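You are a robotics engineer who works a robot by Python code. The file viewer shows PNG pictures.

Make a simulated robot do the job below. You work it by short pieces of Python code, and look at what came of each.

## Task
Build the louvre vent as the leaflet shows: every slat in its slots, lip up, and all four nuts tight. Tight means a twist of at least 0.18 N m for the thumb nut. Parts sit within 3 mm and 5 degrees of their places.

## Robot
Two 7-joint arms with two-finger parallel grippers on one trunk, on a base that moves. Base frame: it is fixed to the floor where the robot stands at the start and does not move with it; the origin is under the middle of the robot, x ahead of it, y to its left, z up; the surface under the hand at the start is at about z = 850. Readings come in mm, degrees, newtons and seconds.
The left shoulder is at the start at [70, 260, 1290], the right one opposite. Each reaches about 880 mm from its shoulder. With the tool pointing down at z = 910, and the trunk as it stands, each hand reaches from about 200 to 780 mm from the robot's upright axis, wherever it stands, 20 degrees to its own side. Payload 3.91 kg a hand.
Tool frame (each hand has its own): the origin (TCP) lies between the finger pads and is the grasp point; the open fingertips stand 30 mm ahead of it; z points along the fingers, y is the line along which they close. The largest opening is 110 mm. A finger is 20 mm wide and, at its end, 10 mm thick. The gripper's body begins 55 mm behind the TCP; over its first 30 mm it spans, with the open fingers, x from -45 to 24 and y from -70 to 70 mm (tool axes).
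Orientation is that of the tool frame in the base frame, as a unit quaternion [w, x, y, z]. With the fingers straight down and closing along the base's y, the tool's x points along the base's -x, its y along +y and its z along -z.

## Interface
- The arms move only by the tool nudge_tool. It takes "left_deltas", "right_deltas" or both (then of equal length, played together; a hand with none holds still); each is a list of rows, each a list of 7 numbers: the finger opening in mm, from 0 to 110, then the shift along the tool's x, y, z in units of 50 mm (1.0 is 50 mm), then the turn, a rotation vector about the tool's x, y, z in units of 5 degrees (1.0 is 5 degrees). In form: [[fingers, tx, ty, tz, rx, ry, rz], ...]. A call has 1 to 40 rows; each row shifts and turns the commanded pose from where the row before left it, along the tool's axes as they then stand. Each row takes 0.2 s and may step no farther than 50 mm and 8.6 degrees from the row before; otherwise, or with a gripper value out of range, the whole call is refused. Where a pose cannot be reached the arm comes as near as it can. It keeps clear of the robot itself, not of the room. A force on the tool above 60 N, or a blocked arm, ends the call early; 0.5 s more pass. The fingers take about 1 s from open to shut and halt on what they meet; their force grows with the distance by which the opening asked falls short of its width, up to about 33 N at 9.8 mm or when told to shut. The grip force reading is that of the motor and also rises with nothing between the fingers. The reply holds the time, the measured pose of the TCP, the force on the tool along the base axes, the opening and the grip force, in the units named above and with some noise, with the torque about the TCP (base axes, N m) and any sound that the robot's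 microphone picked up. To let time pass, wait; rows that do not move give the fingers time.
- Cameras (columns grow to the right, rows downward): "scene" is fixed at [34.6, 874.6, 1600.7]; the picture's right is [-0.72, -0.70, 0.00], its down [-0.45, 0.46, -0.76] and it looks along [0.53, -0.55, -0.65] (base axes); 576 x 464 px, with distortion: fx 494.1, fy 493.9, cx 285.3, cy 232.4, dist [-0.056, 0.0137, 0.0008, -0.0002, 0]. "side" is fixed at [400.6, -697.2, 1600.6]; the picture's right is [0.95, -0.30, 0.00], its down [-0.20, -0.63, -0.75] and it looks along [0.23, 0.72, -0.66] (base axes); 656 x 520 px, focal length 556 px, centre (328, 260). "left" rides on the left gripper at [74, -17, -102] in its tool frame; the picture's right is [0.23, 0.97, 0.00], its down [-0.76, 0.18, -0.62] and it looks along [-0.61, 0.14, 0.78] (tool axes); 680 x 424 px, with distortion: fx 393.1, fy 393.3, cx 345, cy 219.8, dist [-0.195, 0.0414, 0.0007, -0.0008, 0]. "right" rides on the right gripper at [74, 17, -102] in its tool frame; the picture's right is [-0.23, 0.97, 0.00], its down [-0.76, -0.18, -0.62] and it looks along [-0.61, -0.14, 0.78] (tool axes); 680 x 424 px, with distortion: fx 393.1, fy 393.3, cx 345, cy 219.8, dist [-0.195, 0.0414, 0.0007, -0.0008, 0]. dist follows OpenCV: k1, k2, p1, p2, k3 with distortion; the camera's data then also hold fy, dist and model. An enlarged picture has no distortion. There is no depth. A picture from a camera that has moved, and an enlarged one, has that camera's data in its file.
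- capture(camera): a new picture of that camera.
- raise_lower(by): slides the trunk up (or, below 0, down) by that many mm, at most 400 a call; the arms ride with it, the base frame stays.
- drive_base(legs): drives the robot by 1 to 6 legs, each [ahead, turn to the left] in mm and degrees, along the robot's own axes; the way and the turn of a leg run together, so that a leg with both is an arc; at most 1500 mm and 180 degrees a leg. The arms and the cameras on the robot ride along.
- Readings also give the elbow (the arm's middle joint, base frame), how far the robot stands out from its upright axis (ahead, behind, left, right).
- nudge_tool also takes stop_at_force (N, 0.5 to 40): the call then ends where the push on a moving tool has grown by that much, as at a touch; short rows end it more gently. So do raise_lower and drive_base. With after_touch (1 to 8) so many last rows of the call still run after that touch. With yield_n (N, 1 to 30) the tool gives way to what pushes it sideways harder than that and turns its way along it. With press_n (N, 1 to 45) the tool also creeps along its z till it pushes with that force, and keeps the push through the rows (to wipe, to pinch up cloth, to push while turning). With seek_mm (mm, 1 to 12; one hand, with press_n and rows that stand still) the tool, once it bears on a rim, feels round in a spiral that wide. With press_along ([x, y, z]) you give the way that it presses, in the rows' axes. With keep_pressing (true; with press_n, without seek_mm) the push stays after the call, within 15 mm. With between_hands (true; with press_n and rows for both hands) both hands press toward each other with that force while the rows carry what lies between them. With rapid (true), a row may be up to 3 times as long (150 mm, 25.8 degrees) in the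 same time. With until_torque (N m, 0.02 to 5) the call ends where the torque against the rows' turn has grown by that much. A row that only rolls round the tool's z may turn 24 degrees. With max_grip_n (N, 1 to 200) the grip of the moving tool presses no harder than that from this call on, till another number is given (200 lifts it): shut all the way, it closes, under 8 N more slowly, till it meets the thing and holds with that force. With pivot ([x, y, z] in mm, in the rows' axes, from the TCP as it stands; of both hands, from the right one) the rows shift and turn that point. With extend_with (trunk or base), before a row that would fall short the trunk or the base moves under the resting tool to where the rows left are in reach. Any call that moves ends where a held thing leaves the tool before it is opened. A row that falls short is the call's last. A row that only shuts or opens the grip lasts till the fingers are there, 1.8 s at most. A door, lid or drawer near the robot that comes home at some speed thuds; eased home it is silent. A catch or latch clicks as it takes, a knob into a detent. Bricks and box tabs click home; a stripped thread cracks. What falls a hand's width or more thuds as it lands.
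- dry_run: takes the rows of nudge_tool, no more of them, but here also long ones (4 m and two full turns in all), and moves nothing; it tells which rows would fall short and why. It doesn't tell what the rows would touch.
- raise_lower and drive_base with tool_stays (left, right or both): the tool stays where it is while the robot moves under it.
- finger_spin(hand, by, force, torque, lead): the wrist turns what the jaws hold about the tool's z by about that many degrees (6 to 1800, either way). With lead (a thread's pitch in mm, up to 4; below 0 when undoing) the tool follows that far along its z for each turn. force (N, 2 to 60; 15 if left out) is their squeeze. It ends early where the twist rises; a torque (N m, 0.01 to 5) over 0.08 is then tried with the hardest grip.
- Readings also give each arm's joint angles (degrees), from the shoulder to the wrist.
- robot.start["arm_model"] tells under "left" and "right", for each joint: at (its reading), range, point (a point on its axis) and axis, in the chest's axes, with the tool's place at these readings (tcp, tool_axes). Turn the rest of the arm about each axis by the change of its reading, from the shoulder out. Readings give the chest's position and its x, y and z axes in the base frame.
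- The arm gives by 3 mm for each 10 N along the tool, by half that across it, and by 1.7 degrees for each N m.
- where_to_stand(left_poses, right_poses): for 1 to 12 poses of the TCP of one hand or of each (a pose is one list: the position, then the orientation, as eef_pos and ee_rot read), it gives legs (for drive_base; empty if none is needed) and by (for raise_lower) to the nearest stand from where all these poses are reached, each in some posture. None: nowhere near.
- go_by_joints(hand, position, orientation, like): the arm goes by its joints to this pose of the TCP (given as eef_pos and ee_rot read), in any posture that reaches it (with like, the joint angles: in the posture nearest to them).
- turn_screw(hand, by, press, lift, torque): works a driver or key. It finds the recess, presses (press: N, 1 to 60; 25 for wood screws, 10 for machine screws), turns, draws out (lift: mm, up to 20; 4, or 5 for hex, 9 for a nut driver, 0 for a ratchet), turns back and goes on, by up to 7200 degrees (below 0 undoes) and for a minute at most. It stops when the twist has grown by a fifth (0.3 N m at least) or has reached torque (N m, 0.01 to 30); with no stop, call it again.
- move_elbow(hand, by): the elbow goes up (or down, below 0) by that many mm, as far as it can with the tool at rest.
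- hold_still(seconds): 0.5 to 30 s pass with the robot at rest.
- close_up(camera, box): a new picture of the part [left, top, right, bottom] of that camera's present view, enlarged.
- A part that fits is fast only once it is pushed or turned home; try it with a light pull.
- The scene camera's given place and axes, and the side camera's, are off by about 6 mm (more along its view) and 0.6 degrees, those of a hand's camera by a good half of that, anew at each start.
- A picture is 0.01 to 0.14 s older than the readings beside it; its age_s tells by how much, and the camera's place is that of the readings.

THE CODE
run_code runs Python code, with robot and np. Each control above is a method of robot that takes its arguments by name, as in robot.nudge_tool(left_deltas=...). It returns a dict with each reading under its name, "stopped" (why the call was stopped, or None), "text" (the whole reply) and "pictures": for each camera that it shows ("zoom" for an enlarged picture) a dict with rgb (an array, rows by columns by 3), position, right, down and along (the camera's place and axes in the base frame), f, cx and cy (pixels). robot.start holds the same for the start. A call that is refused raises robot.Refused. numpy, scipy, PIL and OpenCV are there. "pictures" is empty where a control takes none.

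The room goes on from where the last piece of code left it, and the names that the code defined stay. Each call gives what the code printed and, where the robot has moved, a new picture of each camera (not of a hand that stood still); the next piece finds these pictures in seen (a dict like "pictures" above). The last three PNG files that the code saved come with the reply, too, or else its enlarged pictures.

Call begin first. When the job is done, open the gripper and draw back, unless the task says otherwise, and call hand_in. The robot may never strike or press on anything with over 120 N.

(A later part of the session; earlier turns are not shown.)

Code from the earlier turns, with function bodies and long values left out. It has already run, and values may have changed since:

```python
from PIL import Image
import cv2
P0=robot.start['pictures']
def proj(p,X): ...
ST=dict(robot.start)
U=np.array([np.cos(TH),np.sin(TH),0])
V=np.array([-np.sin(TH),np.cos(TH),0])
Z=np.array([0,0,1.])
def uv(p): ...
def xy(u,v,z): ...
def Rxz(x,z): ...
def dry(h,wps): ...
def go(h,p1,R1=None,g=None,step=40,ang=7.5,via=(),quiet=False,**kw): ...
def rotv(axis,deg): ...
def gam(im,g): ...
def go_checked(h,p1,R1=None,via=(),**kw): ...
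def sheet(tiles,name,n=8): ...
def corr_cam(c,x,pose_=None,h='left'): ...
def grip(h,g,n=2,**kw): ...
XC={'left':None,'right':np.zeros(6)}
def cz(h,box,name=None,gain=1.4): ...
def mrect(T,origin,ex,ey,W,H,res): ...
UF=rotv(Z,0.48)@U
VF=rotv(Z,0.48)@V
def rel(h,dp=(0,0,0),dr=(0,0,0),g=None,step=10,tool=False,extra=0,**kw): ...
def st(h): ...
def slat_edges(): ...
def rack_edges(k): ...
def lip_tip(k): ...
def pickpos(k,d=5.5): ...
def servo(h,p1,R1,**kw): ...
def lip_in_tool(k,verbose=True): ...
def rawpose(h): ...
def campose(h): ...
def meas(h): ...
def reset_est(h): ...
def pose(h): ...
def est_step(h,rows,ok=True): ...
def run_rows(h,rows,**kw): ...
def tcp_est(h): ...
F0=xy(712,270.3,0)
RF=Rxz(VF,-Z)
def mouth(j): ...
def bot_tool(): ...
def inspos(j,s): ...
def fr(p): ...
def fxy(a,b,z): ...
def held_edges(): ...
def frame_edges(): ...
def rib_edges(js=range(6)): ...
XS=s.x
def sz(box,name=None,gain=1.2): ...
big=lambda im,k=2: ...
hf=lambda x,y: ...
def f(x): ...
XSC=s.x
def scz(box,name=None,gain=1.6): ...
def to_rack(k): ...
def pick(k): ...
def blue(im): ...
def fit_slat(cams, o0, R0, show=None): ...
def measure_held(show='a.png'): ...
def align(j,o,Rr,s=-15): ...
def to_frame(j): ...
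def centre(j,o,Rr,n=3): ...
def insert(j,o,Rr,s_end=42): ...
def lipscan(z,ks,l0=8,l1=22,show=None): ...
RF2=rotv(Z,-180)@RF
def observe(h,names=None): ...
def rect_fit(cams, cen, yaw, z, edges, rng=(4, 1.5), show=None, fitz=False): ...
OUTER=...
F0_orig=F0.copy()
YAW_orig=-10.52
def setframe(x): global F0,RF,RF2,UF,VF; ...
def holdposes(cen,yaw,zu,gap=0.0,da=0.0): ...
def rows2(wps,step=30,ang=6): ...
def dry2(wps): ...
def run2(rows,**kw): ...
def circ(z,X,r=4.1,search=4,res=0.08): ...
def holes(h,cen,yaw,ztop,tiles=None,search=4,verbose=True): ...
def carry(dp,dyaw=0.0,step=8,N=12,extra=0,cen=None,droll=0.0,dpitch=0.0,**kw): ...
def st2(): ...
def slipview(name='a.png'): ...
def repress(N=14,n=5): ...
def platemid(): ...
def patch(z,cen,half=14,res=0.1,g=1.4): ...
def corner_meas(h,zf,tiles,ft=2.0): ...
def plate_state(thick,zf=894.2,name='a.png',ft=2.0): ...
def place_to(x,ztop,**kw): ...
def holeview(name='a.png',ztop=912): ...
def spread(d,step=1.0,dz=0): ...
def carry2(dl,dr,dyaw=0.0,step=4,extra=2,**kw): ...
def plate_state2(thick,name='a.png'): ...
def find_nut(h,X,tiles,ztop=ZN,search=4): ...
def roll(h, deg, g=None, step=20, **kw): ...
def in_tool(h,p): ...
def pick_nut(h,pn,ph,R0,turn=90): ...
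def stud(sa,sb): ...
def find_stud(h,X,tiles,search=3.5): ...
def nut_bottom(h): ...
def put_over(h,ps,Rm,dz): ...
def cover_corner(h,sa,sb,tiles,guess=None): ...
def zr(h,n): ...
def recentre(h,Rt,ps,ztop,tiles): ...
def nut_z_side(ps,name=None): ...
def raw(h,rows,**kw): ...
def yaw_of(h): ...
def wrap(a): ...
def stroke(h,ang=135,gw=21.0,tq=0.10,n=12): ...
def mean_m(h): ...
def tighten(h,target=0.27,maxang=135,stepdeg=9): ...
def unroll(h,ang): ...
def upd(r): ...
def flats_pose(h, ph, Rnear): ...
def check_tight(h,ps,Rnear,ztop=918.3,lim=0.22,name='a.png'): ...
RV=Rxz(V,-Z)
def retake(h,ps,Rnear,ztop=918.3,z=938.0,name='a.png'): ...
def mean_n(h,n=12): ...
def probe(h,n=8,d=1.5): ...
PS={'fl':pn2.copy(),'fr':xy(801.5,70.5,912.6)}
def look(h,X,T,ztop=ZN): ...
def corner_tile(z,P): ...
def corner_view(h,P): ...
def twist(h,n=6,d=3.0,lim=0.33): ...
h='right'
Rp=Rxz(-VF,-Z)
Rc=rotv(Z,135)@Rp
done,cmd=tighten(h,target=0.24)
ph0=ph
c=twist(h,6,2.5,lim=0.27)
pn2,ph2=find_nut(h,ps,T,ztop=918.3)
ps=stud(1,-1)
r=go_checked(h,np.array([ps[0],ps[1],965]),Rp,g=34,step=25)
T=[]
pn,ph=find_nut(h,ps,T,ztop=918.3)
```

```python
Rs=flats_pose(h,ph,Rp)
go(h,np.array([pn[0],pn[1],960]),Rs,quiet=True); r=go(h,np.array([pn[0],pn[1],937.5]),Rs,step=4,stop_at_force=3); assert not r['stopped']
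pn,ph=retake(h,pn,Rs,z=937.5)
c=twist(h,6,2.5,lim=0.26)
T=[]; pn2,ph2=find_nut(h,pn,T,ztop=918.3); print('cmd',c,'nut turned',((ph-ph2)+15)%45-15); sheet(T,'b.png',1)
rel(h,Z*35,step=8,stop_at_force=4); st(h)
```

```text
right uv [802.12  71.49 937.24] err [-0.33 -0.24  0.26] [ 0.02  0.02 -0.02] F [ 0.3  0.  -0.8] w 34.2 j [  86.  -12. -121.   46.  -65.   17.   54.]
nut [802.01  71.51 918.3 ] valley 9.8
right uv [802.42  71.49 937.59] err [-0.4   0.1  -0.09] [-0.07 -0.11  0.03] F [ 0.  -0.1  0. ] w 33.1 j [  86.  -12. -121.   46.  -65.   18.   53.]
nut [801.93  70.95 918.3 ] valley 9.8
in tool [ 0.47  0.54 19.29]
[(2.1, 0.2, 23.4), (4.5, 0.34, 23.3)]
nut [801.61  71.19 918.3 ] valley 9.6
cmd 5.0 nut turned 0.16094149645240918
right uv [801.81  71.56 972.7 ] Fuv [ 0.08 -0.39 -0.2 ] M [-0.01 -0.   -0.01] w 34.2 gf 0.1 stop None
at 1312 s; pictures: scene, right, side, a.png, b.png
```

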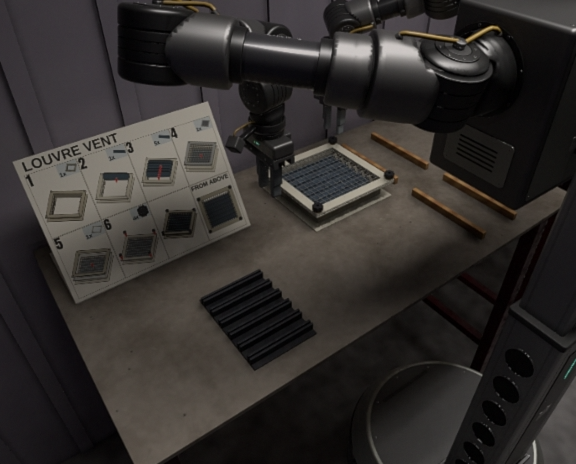

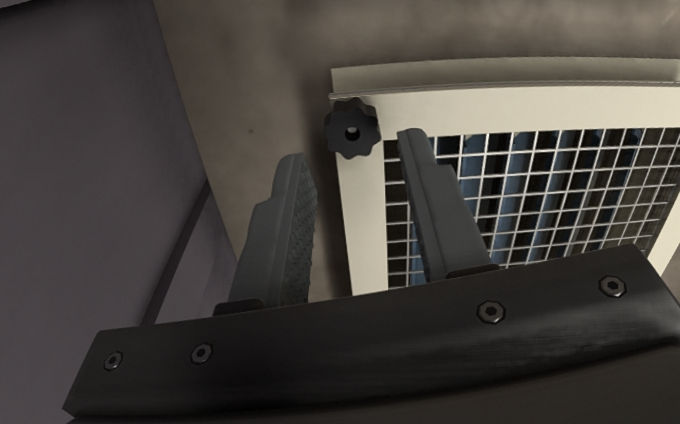

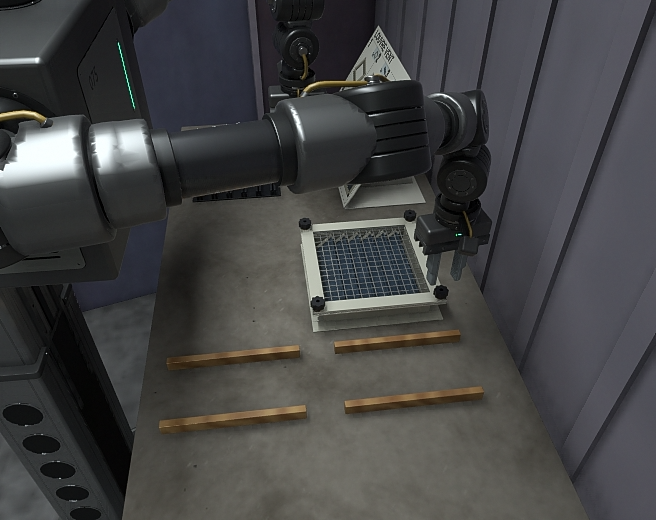

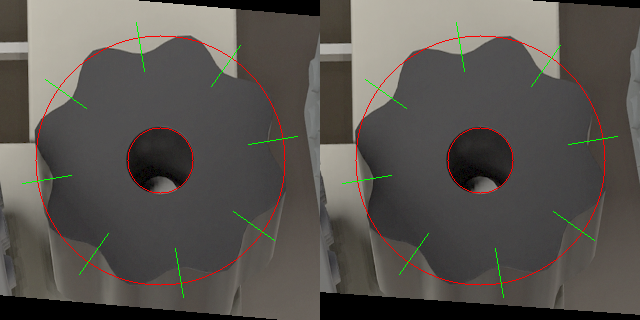

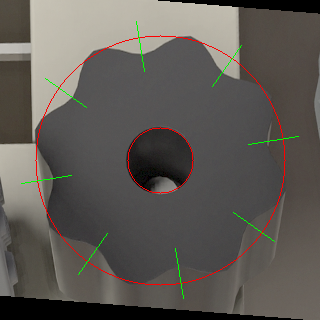

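```python
RUF=Rxz(UF,-Z)
r=go_checked('right',xy(690,-60,1010),Rp,g=60,via=[(xy(795,70,1000),Rp)]); assert r is not None
h='left'; A=fxy(-119-15.5,0,920); print(uv(A))
dry(h,[(A+Z*70,RUF),(A,RUF),(A+UF*35,RUF)])
r=go_checked(h,A+Z*50,RUF,g=60,via=[(xy(565,300,1010),rotv(Z,45)@RUF),(A+Z*80,RUF)]); assert r is not None
```

```text
right uv [ 690.99  -60.19 1011.25] err [-0.94  0.37 -1.25] [-0.08  0.13 -0.21] F [-0.3  0.   0.2] w 60.2 j [  96.   19. -112.  104.  -69.    1.   84.]
[555.28 181.44 920.  ]
DRY every row is in reach
left uv [554.99 181.3  969.63] err [0.31 0.09 0.37] [ 0.18 -0.02  0.14] F [ 0.2  0.1 -0.1] w 59.9 j [  90.   10. -116.  125.  -68.  -15.   23.]
at 1317 s; pictures: scene, right, left, side
```

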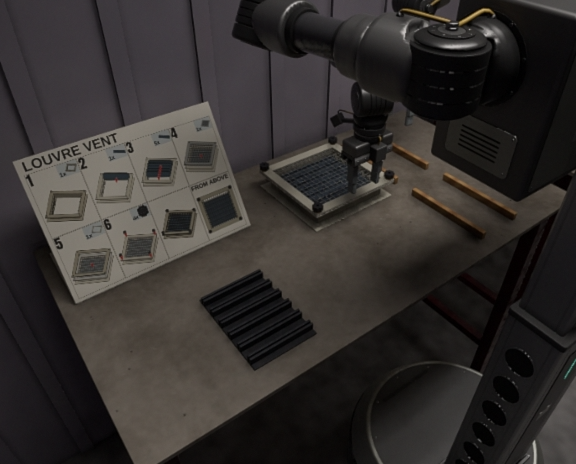

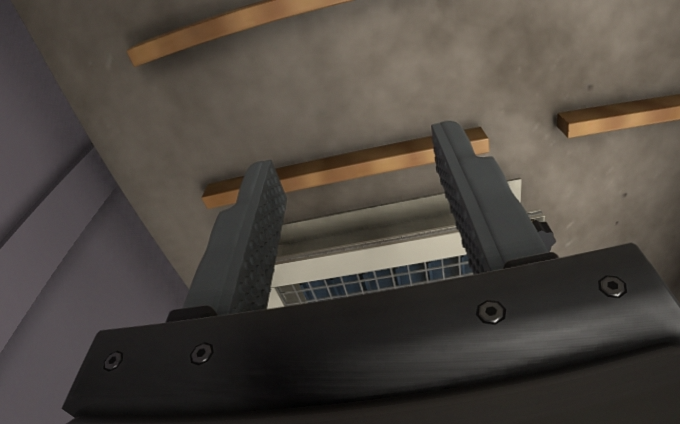

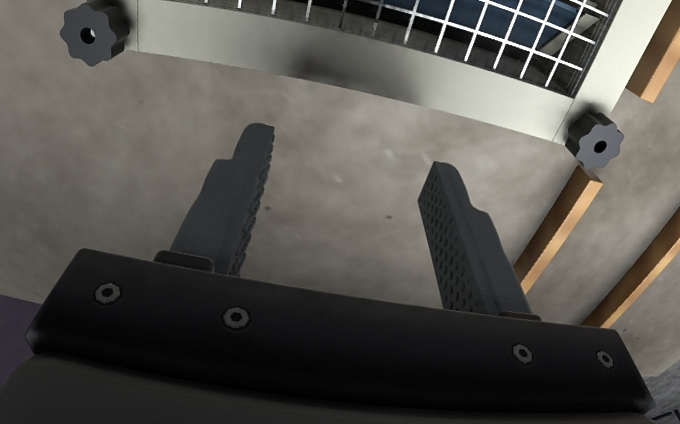

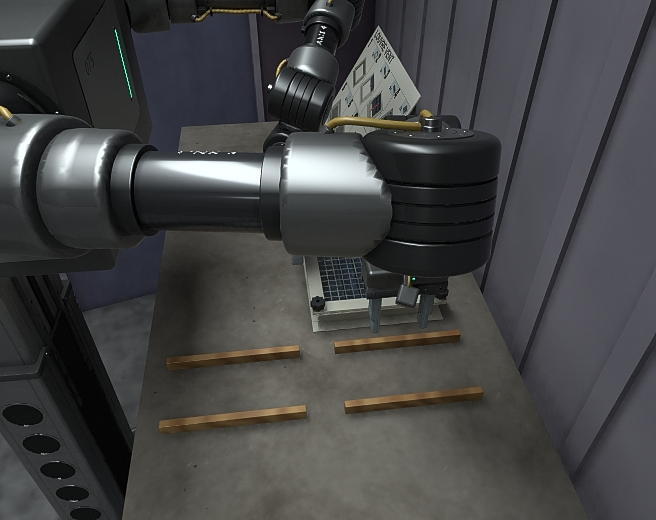

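```python
r=go(h,A,RUF,step=5,stop_at_force=3); assert not r['stopped']
for d in (10,10,9):
    r=rel(h,UF*d,step=2,stop_at_force=25); st(h)
    if r['stopped']: break
rel(h,-UF*12,step=3); st(h); rel(h,Z*70,step=15,stop_at_force=4)
r=go_checked(h,xy(560,470,1060),RV,g=60,via=[(xy(565,300,1020),rotv(Z,45)@RUF)])
```

```text
left uv [555.38 181.55 919.88] err [-0.11 -0.08  0.12] [-0.08 -0.02  0.01] F [ 0.2 -0.5  0.4] w 59.9 j [  83.    9. -119.  118.  -66.  -20.   17.]
filter reset [-3.82 -0.1  -0.24] [0.15 0.33 0.08]
left uv [561.65 180.85 919.65] Fuv [-7.26 -0.39 -0.5 ] M [-0.01  0.14  0.27] w 60.1 gf 0.8 stop None
left uv [571.12 181.13 919.24] Fuv [-7.39  0.29  2.  ] M [-0.01  0.12  0.08] w 60.1 gf 0.1 stop None
left uv [579.89 181.17 919.12] Fuv [-7.39 -0.21  0.1 ] M [-0.12  0.13 -0.06] w 60.1 gf 0.3 stop None
left uv [568.79 180.86 919.13] Fuv [-0.63  0.08  0.1 ] M [-0.01  0.01 -0.01] w 59.9 gf 0.0 stop None
left uv [ 561.04  470.76 1060.4 ] err [-1.17 -0.55 -0.4 ] [ 0.24  0.12 -0.27] F [-0.3 -0.7  0. ] w 59.9 j [ 110.   65. -119.  135.  -76.   -2.   68.]
at 1331 s; pictures: scene, left, side
```

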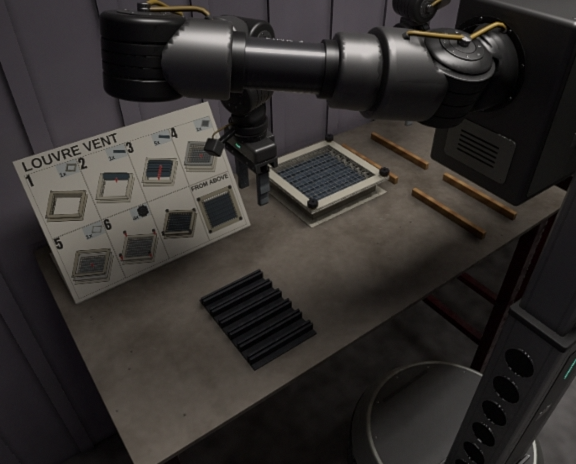

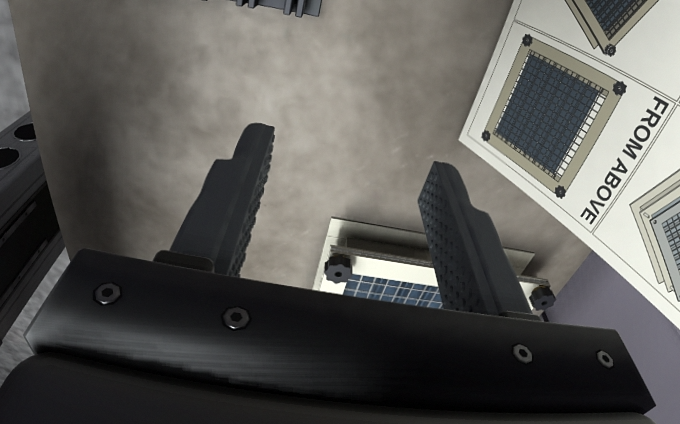

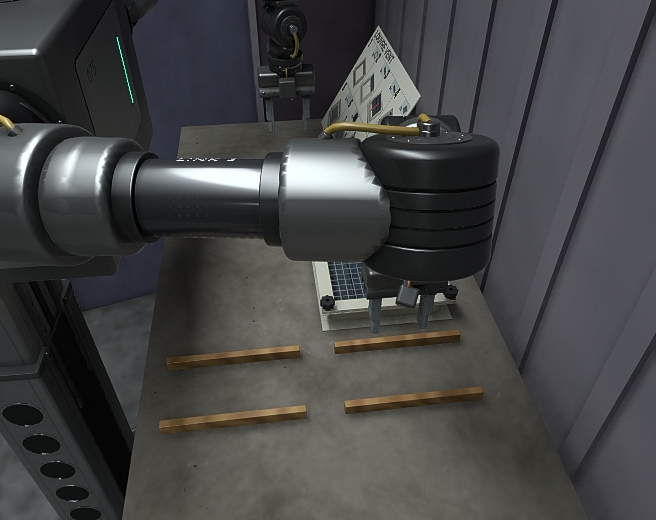

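```python
print(uv(F0_orig) if len(F0_orig)==3 else F0_orig,YAW_orig)
h='right'; g0=xy(709.5,183.5,0)
B=g0-VF*(124+16)+Z*975
r=go_checked(h,B,Rp,g=60); assert r is not None
c1=scz([245,120,405,240]); c2=corr_cam(robot.capture(camera='right')['pictures']['right'],XC['right'],pose('right'),'right'); c3=corr_cam(robot.capture(camera='left')['pictures']['left'],XC['left'],pose('left'),'left')
x=rect_fit([c1,c2,c3],g0,-10.25,901.6,OUTER,rng=(4,1.5),show='a.png')
```

```text
[712.  270.3   0. ] -10.52
right uv [711.44  44.11 974.99] err [-0.22 -0.57  0.01] [-0.02 -0.   -0.05] F [0.1 0.1 0.4] w 60.2 j [  90.    2. -111.   86.  -69.    2.   82.]
n [44, 10, 1] med res 0.26 centre uv [707.41 182.65 901.6 ] yaw -10.51
at 1333 s; pictures: scene, right, side, a.png
```

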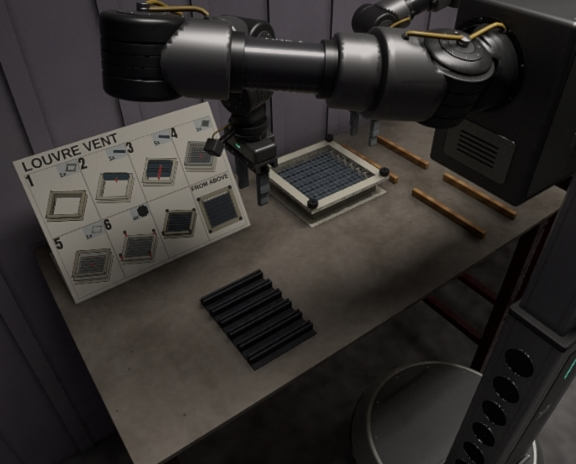

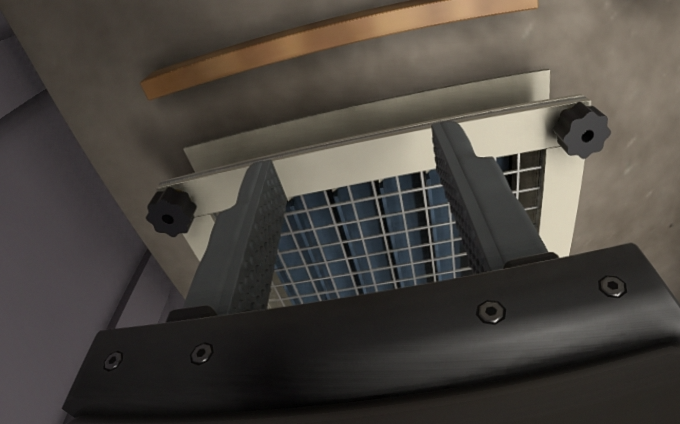

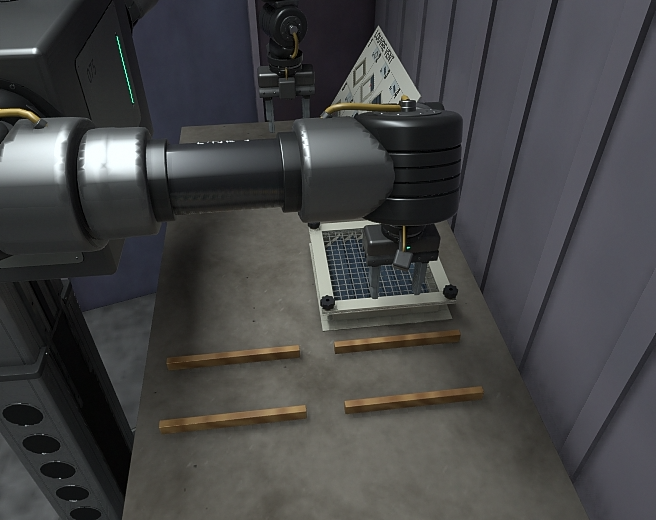

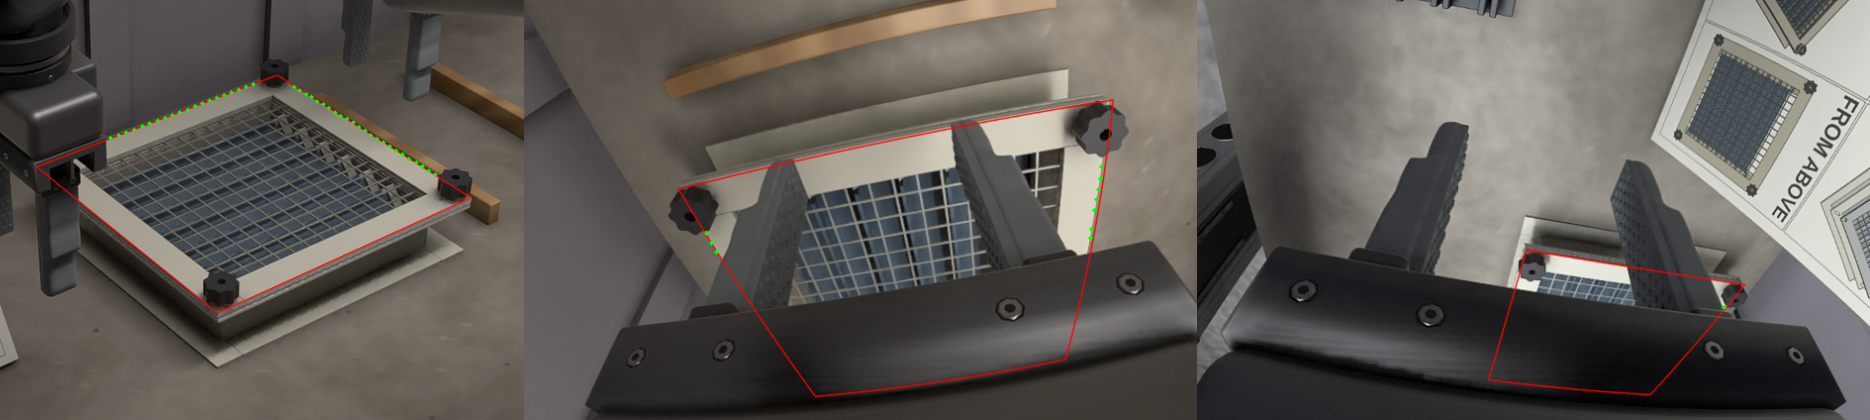

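```python
setframe(x); Rp=RF2.copy(); A=fxy(0,-124-15.5,920); D=(U*3.6+V*85.3); D/=np.linalg.norm(D)
dry(h,[(A,Rp),(A+D*100,Rp),(A+D*80+Z*80,Rp)])
go(h,A+Z*50,Rp,quiet=True); r=go(h,A,Rp,step=5,stop_at_force=3); assert not r['stopped']
for k in range(6):
    left=(133.0-uv(pose(h)[0])[1])
    if left<1.5: break
    r=rel(h,D*min(22,left+(0 if k else 3)),step=2.5,stop_at_force=20); reset_est(h); st(h)
    if r['stopped']: break
rel(h,-D*14,step=3); st(h); r=rel(h,Z*70,step=15,stop_at_force=4); st(h)
```

```text
DRY every row is in reach
right uv [708.68  42.92 919.44] err [-0.02  0.24  0.56] [ 0.05 -0.07  0.08] F [ 0.8 -0.2  0.1] w 60.2 j [  83.    1. -114.   79.  -65.   -2.   79.]
filter reset [-0.67 -4.8  -1.36] [-0.43  0.02  0.03]
right uv [709.87  60.06 918.08] Fuv [-0.97 -8.13  0.1 ] M [-0.14  0.09  0.09] w 60.3 gf 0.3 stop None
right uv [709.86  80.9  918.62] Fuv [ 1.78 -8.62  3.1 ] M [-0.15  0.03  0.06] w 60.3 gf 0.7 stop None
right uv [711.36 104.56 918.97] Fuv [ 0.57 -7.12  2.8 ] M [-0.08  0.12  0.1 ] w 60.3 gf 0.6 stop None
right uv [712.55 123.1  918.43] Fuv [-1.07 -9.68  0.7 ] M [-0.13  0.11  0.08] w 60.2 gf 0.3 stop None
right uv [713.09 135.05 917.66] Fuv [-0.34 -9.24  2.  ] M [-0.13  0.02  0.07] w 60.3 gf 0.4 stop None
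filter reset [-0.64  5.15  0.53] [ 0.59 -0.17  0.04]
right uv [710.88 125.99 918.19] Fuv [-0.98 -0.19  0.3 ] M [-0.    0.01 -0.03] w 60.2 gf 0.0 stop None
right uv [711.03 125.51 988.69] Fuv [1.22 0.54 0.4 ] M [ 0.    0.   -0.01] w 60.2 gf 0.0 stop None
at 1350 s; pictures: scene, right, side
```

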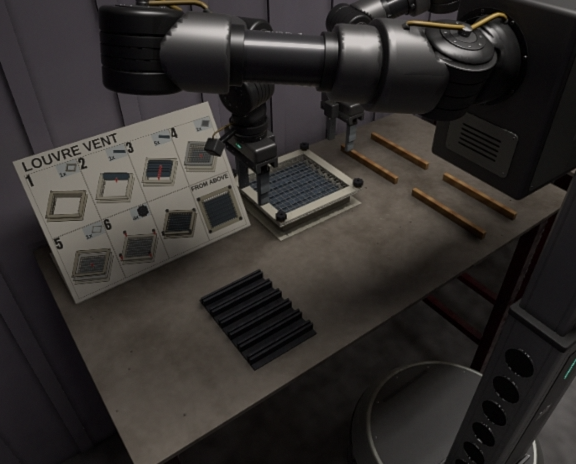

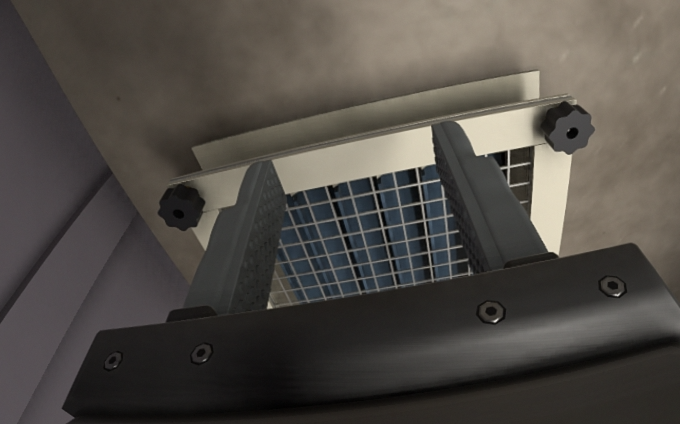

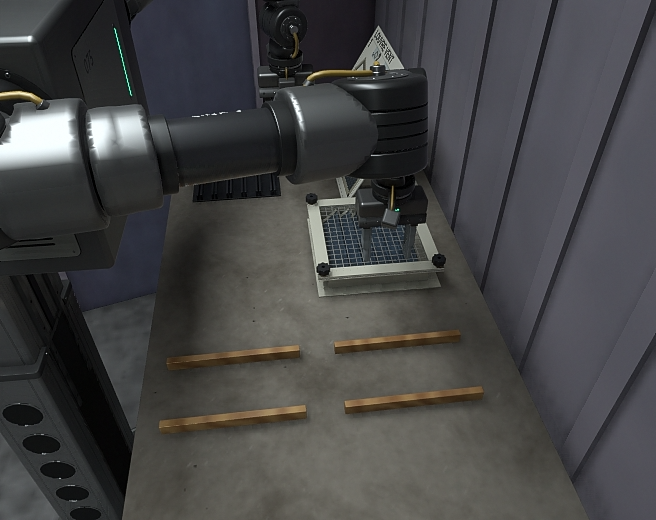

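```python
r=go_checked('right',xy(640,-130,1020),Rp,via=[(xy(700,60,1020),Rp)]); assert r is not None
upd(robot.raise_lower(by=70)); reset_est('left'); reset_est('right')
h='left'; r=go_checked(h,xy(695,205,1100),RF,g=100,via=[(xy(570,290,1120),RF)]); assert r is not None
upd(robot.hold_still(seconds=0.5))
c3=corr_cam(robot.capture(camera='left')['pictures']['left'],XC['left'],pose('left'),'left')
x=rect_fit([c3],xy(711,268.5,0),-10.5,901.6,OUTER,rng=(5,1.5),show='a.png'); setframe(x)
q=proj(c3,np.array([fxy(a,b,905) for a in(-130,130) for b in (-135,135)])); print(q)
cz('left',[max(0,q[:,0].min()),max(0,q[:,1].min()),min(680,q[:,0].max()),min(424,q[:,1].max())],'b.png',1.4)
```

```text
right uv [ 640.39 -130.3  1020.05] err [-0.32  0.37 -0.05] [0.07 0.02 0.13] F [-0.8  0.2 -0.3] w 60.2 j [ 100.   30. -116.  120.  -67.   -3.   87.]
left uv [ 695.81  205.83 1100.63] err [-0.96 -0.66 -0.63] [-0.03  0.05  0.09] F [-0.5 -0.2  0.3] w 99.6 j [  98.   16. -113.  103.  -68.    3.   86.]
n [48] med res 0.21 centre uv [707.12 269.32 901.6 ] yaw -10.62
[[ 186.82  109.78]
 [ 168.45 -551.08]
 [ 481.87  171.72]
 [ 658.53 -201.97]]
at 1357 s; pictures: scene, right, left, side, a.png, b.png
```

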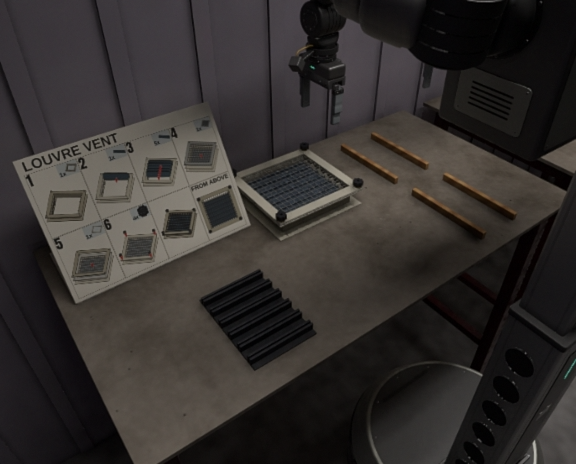

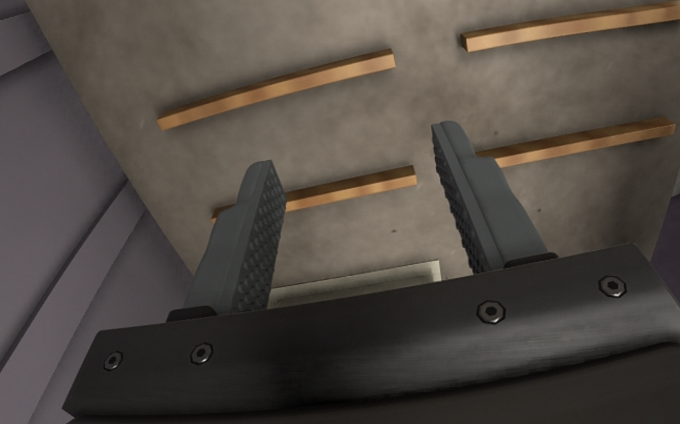

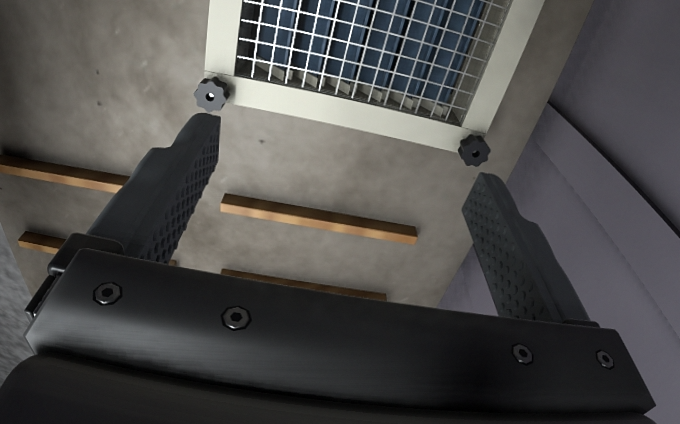

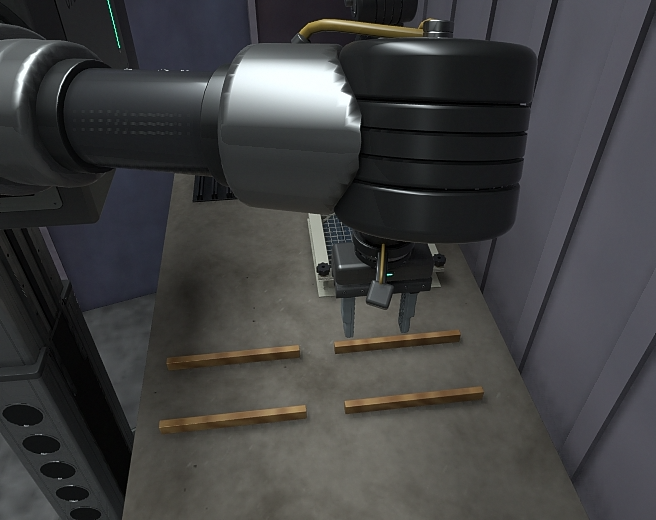

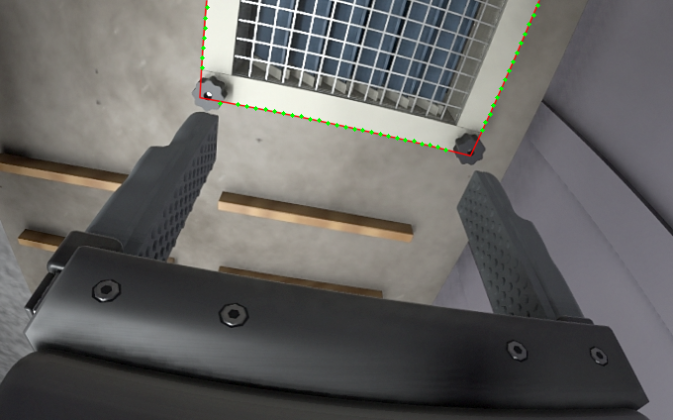

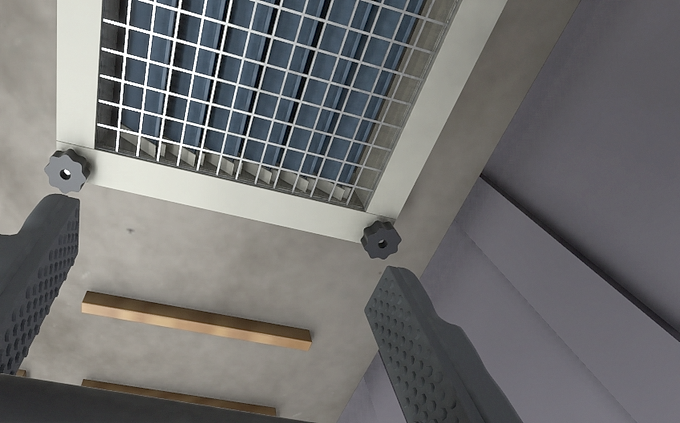

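```python
r=go_checked(h,xy(680,350,1130),RF,g=110); assert r is not None
upd(robot.hold_still(seconds=0.5))
c3=corr_cam(robot.capture(camera='left')['pictures']['left'],XC['left'],pose('left'),'left')
x=rect_fit([c3],F0,-10.6,901.6,OUTER,rng=(4,1.5)); setframe(x)
q=proj(c3,np.array([fxy(a,b,905) for a in(-130,130) for b in (-135,135)])); print(q)
z=cz('left',[max(0,q[:,0].min()),max(0,q[:,1].min()),min(680,q[:,0].max()),min(424,q[:,1].max())],'b.png',1.4)
im=mrect([z],fxy(140,140,888),-VF,-UF,800,800,0.35); Image.fromarray(gam(im,1.6)).save('a.png')
```

```text
left uv [ 678.69  349.14 1129.7 ] err [1.45 0.6  0.3 ] [-0.08  0.12 -0.01] F [-0.5 -0.1  0. ] w 110.0 j [ 104.   37. -116.  114.  -70.    3.   75.]
n [80] med res 0.35 centre uv [709.58 269.46 901.6 ] yaw -10.6
[[211.94 224.37]
 [233.09 -52.42]
 [436.94 263.68]
 [548.85  34.55]]
at 1359 s; pictures: scene, left, side, b.png, a.png
```

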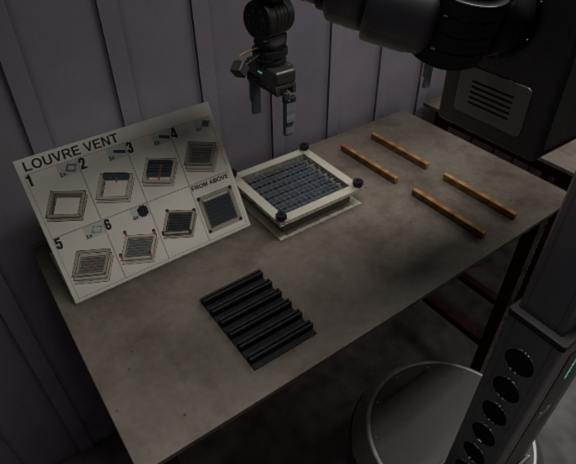

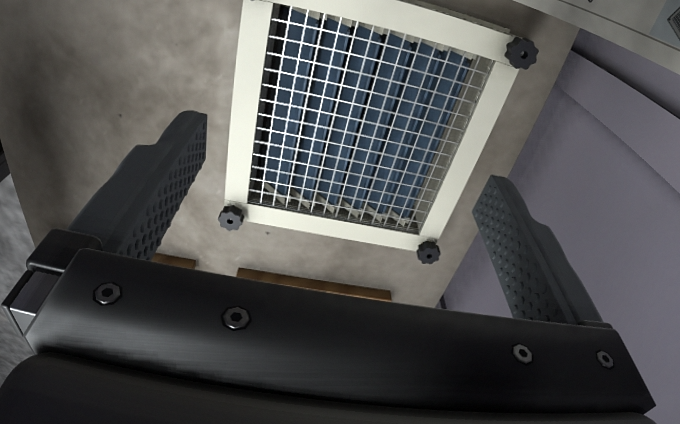

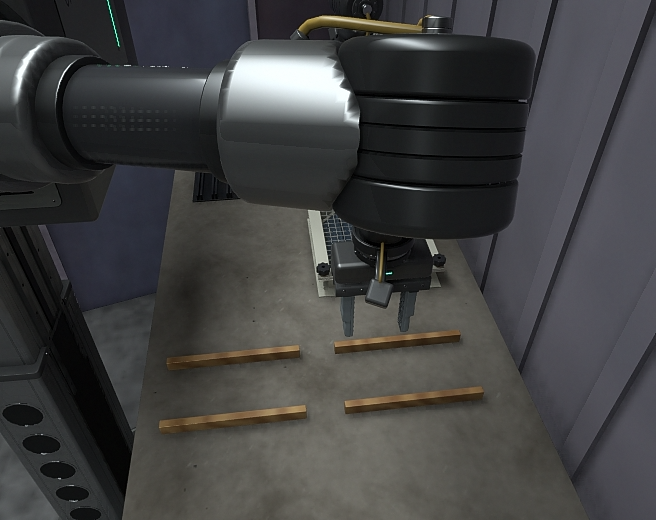

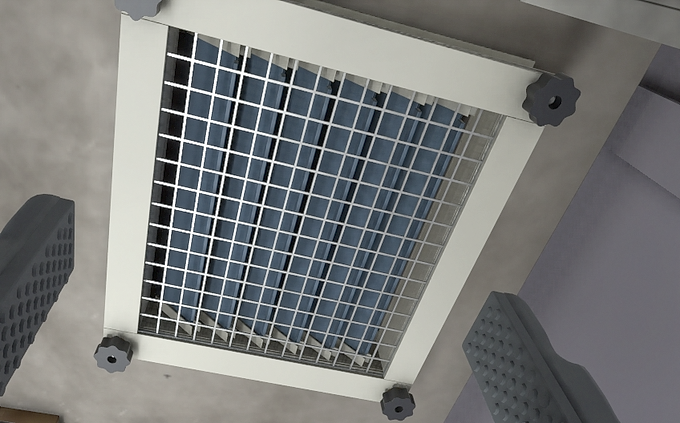

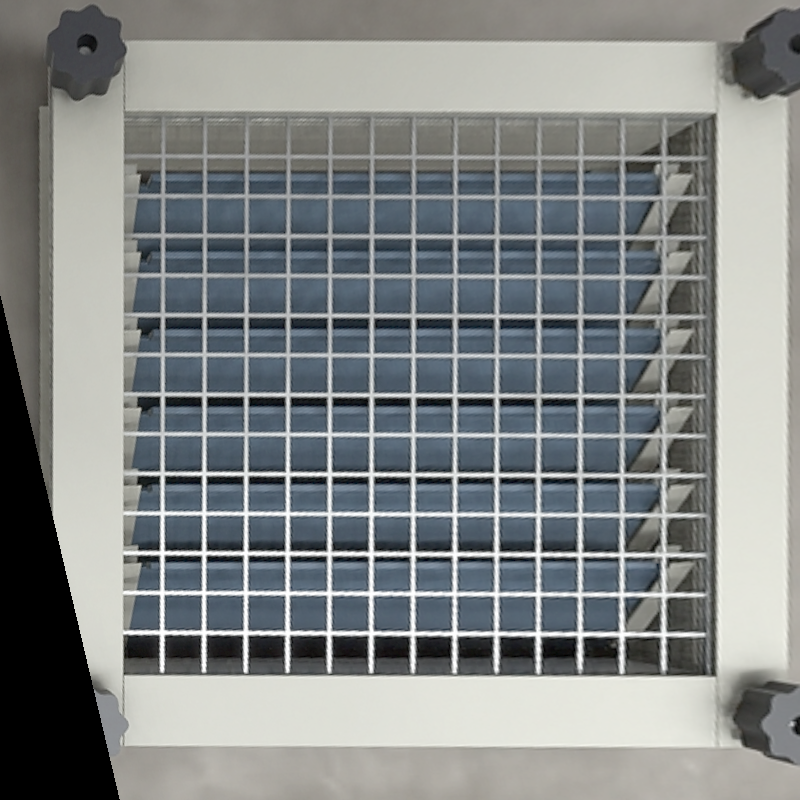

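```python
r=go_checked(h,xy(570,420,1120),RF,g=60)
r=go_checked('right',xy(600,40,1060),Rp)
s1=corr_cam(robot.capture(camera='side')['pictures']['side'],XS); s0=corr_cam(P0['side'],XS)
c1=corr_cam(robot.capture(camera='scene')['pictures']['scene'],XSC); c0=corr_cam(P0['scene'],XSC)
O=np.array([F0_orig[0],F0_orig[1],0]) if False else xy(712,270.3,0)
tl=[]
for c in (s0,s1,c0,c1):
    im=np.ascontiguousarray(gam(mrect([c],O-U*160+V*160+Z*852,U,-V,400,400,0.8),1.5))
    cv2.rectangle(im,(int(200-119/0.8),int(200-124/0.8)),(int(200+119/0.8),int(200+124/0.8)),(255,0,0),1); tl.append(im)
sheet(tl,'a.png',2)
```

```text
left uv [ 568.69  420.44 1120.06] err [ 1.2  -0.69 -0.06] [-0.01  0.16 -0.  ] F [-0.2 -0.8  0.7] w 60.2 j [ 105.   54. -118.  136.  -73.   -6.   79.]
right uv [ 600.28   40.8  1059.2 ] err [-0.43 -0.73  0.8 ] [ 0.05 -0.03 -0.22] F [ 0.3 -0.4  0. ] w 60.2 j [  92.    3. -112.  111.  -68.   -6.  106.]
at 1362 s; pictures: scene, right, left, side, a.png
```

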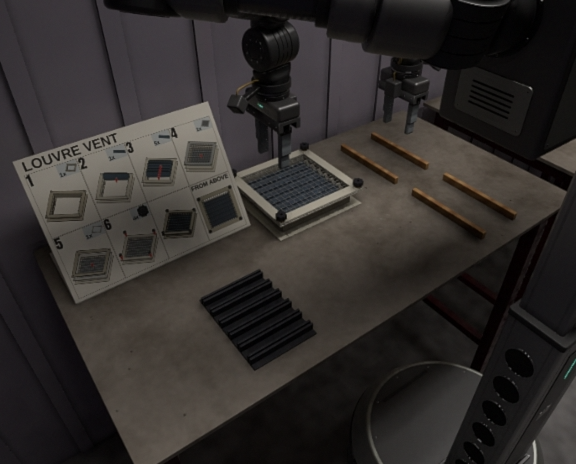

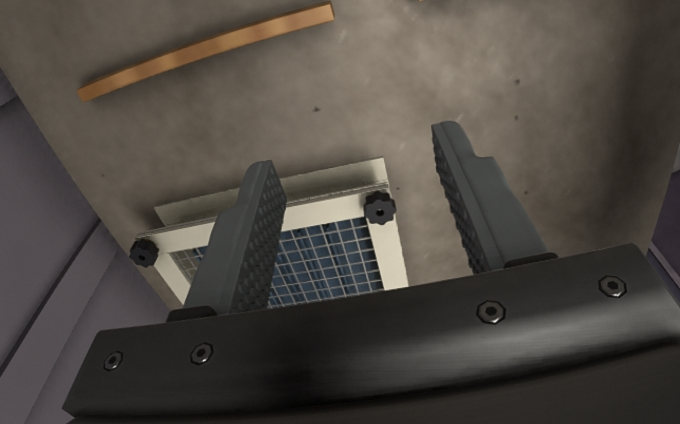

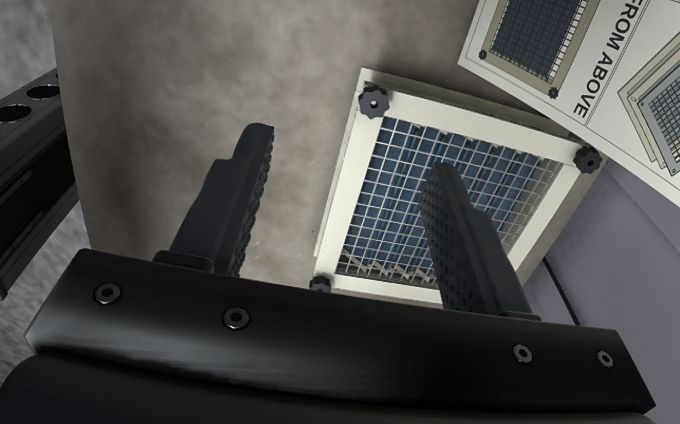

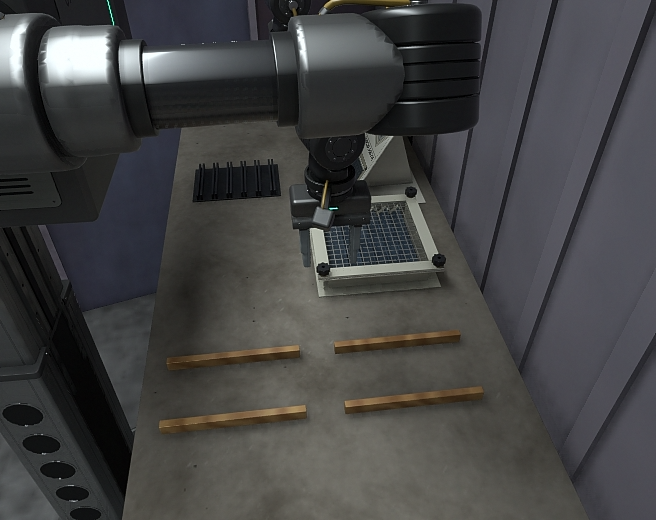

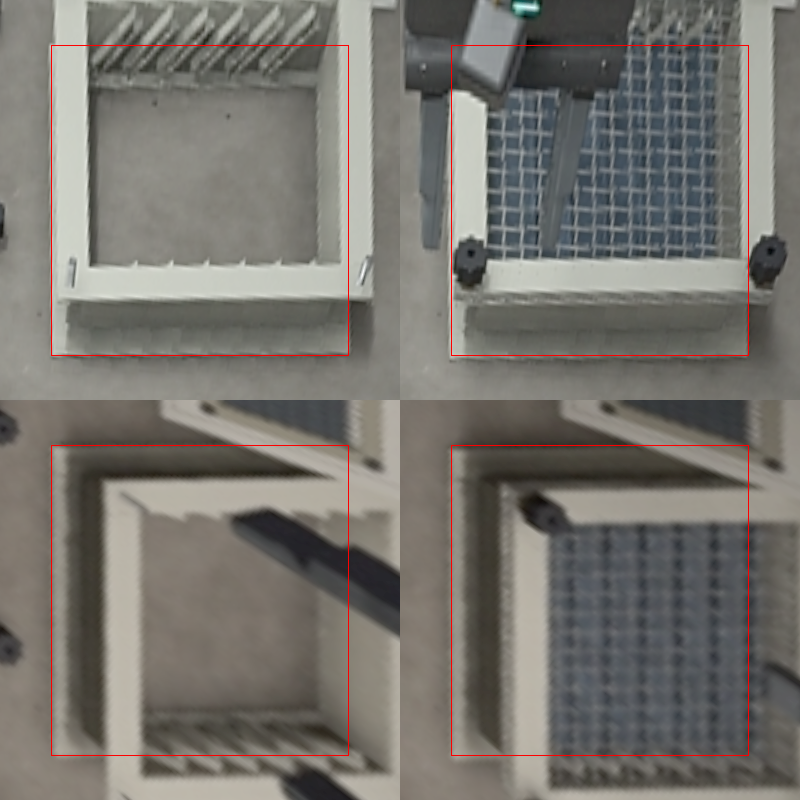

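```python
def edge_off(c,P,dirn,along,wid,L=8,res=0.1):
    im=mrect([c],P-dirn*L-along*wid/2,dirn,along*10,int(2*L/res),int(wid/res/10),res).astype(np.float32).mean((0,2))
    g=-np.gradient(cv2.GaussianBlur(im[None],(0,0),5)[0]); g[:8]=0; g[-8:]=0; w=np.clip(g-0.5*g.max(),0,None)
    return float((w*np.arange(len(g))).sum()/w.sum()*res-L)
def offs(s1,c1):
    Pz=O+Z*852
    for nm,a,b,P,d,al,w in (('side near edge (-u)',s0,s1,Pz-U*119-V*100,-U,V,30),('side right edge (-v)',s0,s1,Pz-V*124-U*70,-V,U,60),('side right edge far (-v)',s0,s1,Pz-V*124+U*60,-V,U,60),('scene near edge (-u)',c0,c1,Pz-U*119+V*60,-U,V,80),('scene near edge right(-u)',c0,c1,Pz-U*119-V*60,-U,V,80),('scene left edge (+v)',c0,c1,Pz+V*124-U*70,V,U,60)):
        print(nm,round(edge_off(b,P,d,al,w)-edge_off(a,P,d,al,w),1))
offs(s1,c1)
```

```text
side near edge (-u) 1.9
side right edge (-v) 2.6
side right edge far (-v) 3.0
scene near edge (-u) 1.9
scene near edge right(-u) 2.0
scene left edge (+v) -2.1
at 1362 s; pictures: none, as the robot has not moved
```

```python
Pz=O+Z*852
def sc_now(): return corr_cam(robot.capture(camera='scene')['pictures']['scene'],XSC)
def dv(): return edge_off(sc_now(),Pz+V*124-U*70,V,U,60)-edge_off(c0,Pz+V*124-U*70,V,U,60)
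def du(): return -(edge_off(sc_now(),Pz-U*119+V*85,-U,V,50)-edge_off(c0,Pz-U*119+V*85,-U,V,50))
print(dv(),du())
xx=xy(710.1,267.9,0); setframe([xx[0],xx[1],-10.6]); Rp=RF2.copy()
h='right'; A=fxy(0,-124-15.5,920)
r=go_checked(h,A+Z*55,Rp,g=60); assert r is not None
r=go(h,A,Rp,step=5,stop_at_force=3); assert not r['stopped']
def creep(h,D,f):
    raw(h,[[60,*(pose(h)[1].T@D*2/50),0,0,0]]*3,stop_at_force=20); tot=6
    for k in range(9):
        e=f(); print(tot,round(e,1),ST[h+'_contact_force'])
        if e>-0.7: break
        raw(h,[[60,*(pose(h)[1].T@D*1/50),0,0,0]],stop_at_force=20); tot+=1
    raw(h,[[60,*(pose(h)[1].T@D*-tot/3/50),0,0,0]]*3); reset_est(h)
creep(h,VF,dv); rel(h,Z*70,step=15,stop_at_force=4); print(dv(),du())
r=go_checked(h,xy(620,-110,1040),Rp,via=[(xy(700,60,1020),Rp)])
```

```text
-2.146512982659199 -1.7899681702459365
right uv [709.04 128.82 976.66] err [ 1.92 -0.8  -1.66] [ 0.03 -0.06 -0.23] F [-0.4  0.   0.1] w 60.2 j [  82.  -14. -119.   63.  -62.    5.   79.]
right uv [711.88 128.35 919.72] err [-0.78  0.2   0.28] [-0.01 -0.05  0.03] F [ 0.7  0.  -0.1] w 60.2 j [  75.  -17. -124.   51.  -58.    6.   74.]
6 -2.1 [0.5, -2.2, 0.4]
7 -2.2 [-1.6, -2.2, -0.3]
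8 -2.0 [-1.9, -3.7, 1.5]
9 -2.1 [-3.2, -6.7, 0.5]
10 -2.1 [-4.0, -7.7, -1.7]
11 -1.4 [-3.4, -9.8, 2.9]
12 -0.6 [-3.1, -8.6, 2.9]
-0.08323564956847207 -1.6327652214988166
right uv [ 620.33 -111.05 1039.58] err [-0.12  1.1   0.42] [ 0.01 -0.03  0.07] F [-1.  -0.3 -0.9] w 60.2 j [  88.   28. -111.  119.  -71.  -12.   89.]
at 1378 s; pictures: scene, right, side
```

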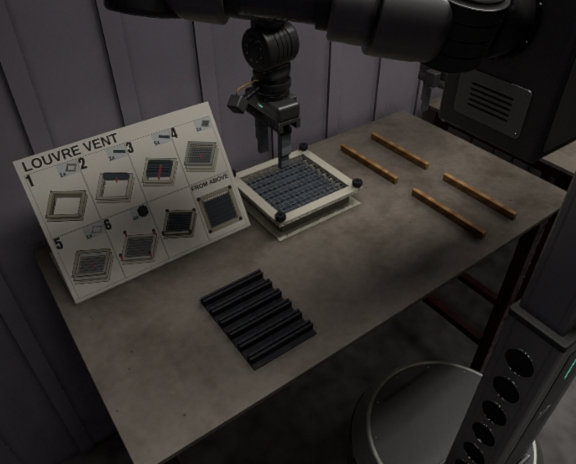

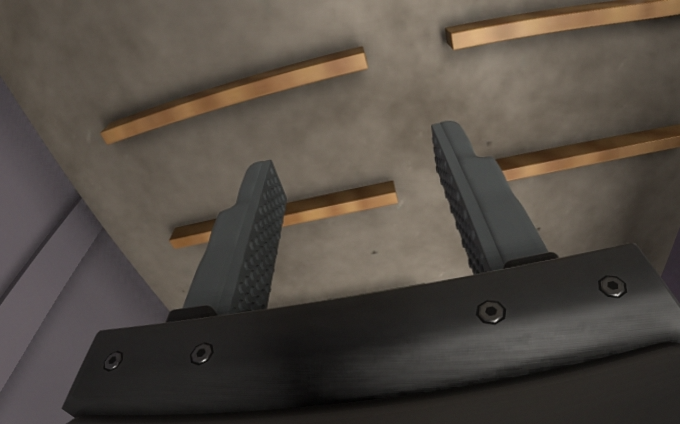

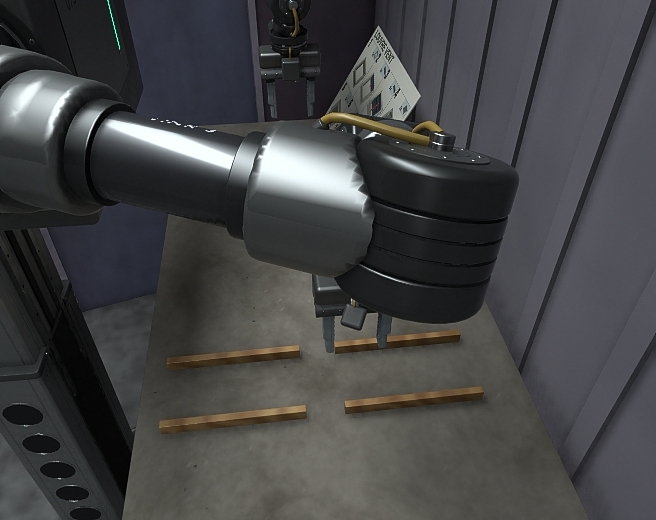

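```python
r=go_checked('left',xy(540,560,1130),RF,g=100)
r=go_checked('right',xy(560,-20,1110),Rp,g=100)
upd(robot.hold_still(seconds=2))
a=scz([215,130,385,250],'a.png',1.6)
b=scz([10,95,260,310],'b.png',1.6)
c1=sc_now(); s1=corr_cam(robot.capture(camera='side')['pictures']['side'],XS)
Image.fromarray(np.hstack([gam(c0['rgb'],1.4),gam(c1['rgb'],1.4)])).save('c.png'); offs(s1,c1); st('left'); st('right')
```

```text
left uv [ 539.8   557.99 1130.5 ] err [ 0.58  1.94 -0.5 ] [-0.12 -0.1   0.04] F [ 0.4 -0.9 -0.1] w 100.0 j [ 111.   80. -117.  128.  -83.   -1.   48.]
right uv [ 558.95  -18.27 1110.43] err [ 0.7  -1.9  -0.43] [-0.01 -0.03  0.08] F [ 0.3  0.2 -0.9] w 100.2 j [ 101.   10. -111.  131.  -68.   -4.  118.]
side near edge (-u) 1.5
side right edge (-v) 0.4
side right edge far (-v) 0.4
scene near edge (-u) 1.7
scene near edge right(-u) 1.5
scene left edge (+v) -0.3
left uv [ 539.8   557.99 1130.5 ] Fuv [ 0.43 -0.12  0.2 ] M [-0.01 -0.02 -0.03] w 100.0 gf 0.2 stop None
right uv [ 558.95  -18.27 1110.43] Fuv [-0.41  0.02  0.1 ] M [-0.01 -0.   -0.01] w 100.2 gf 0.1 stop None
at 1383 s; pictures: scene, right, left, side, a.png, b.png, c.png
```

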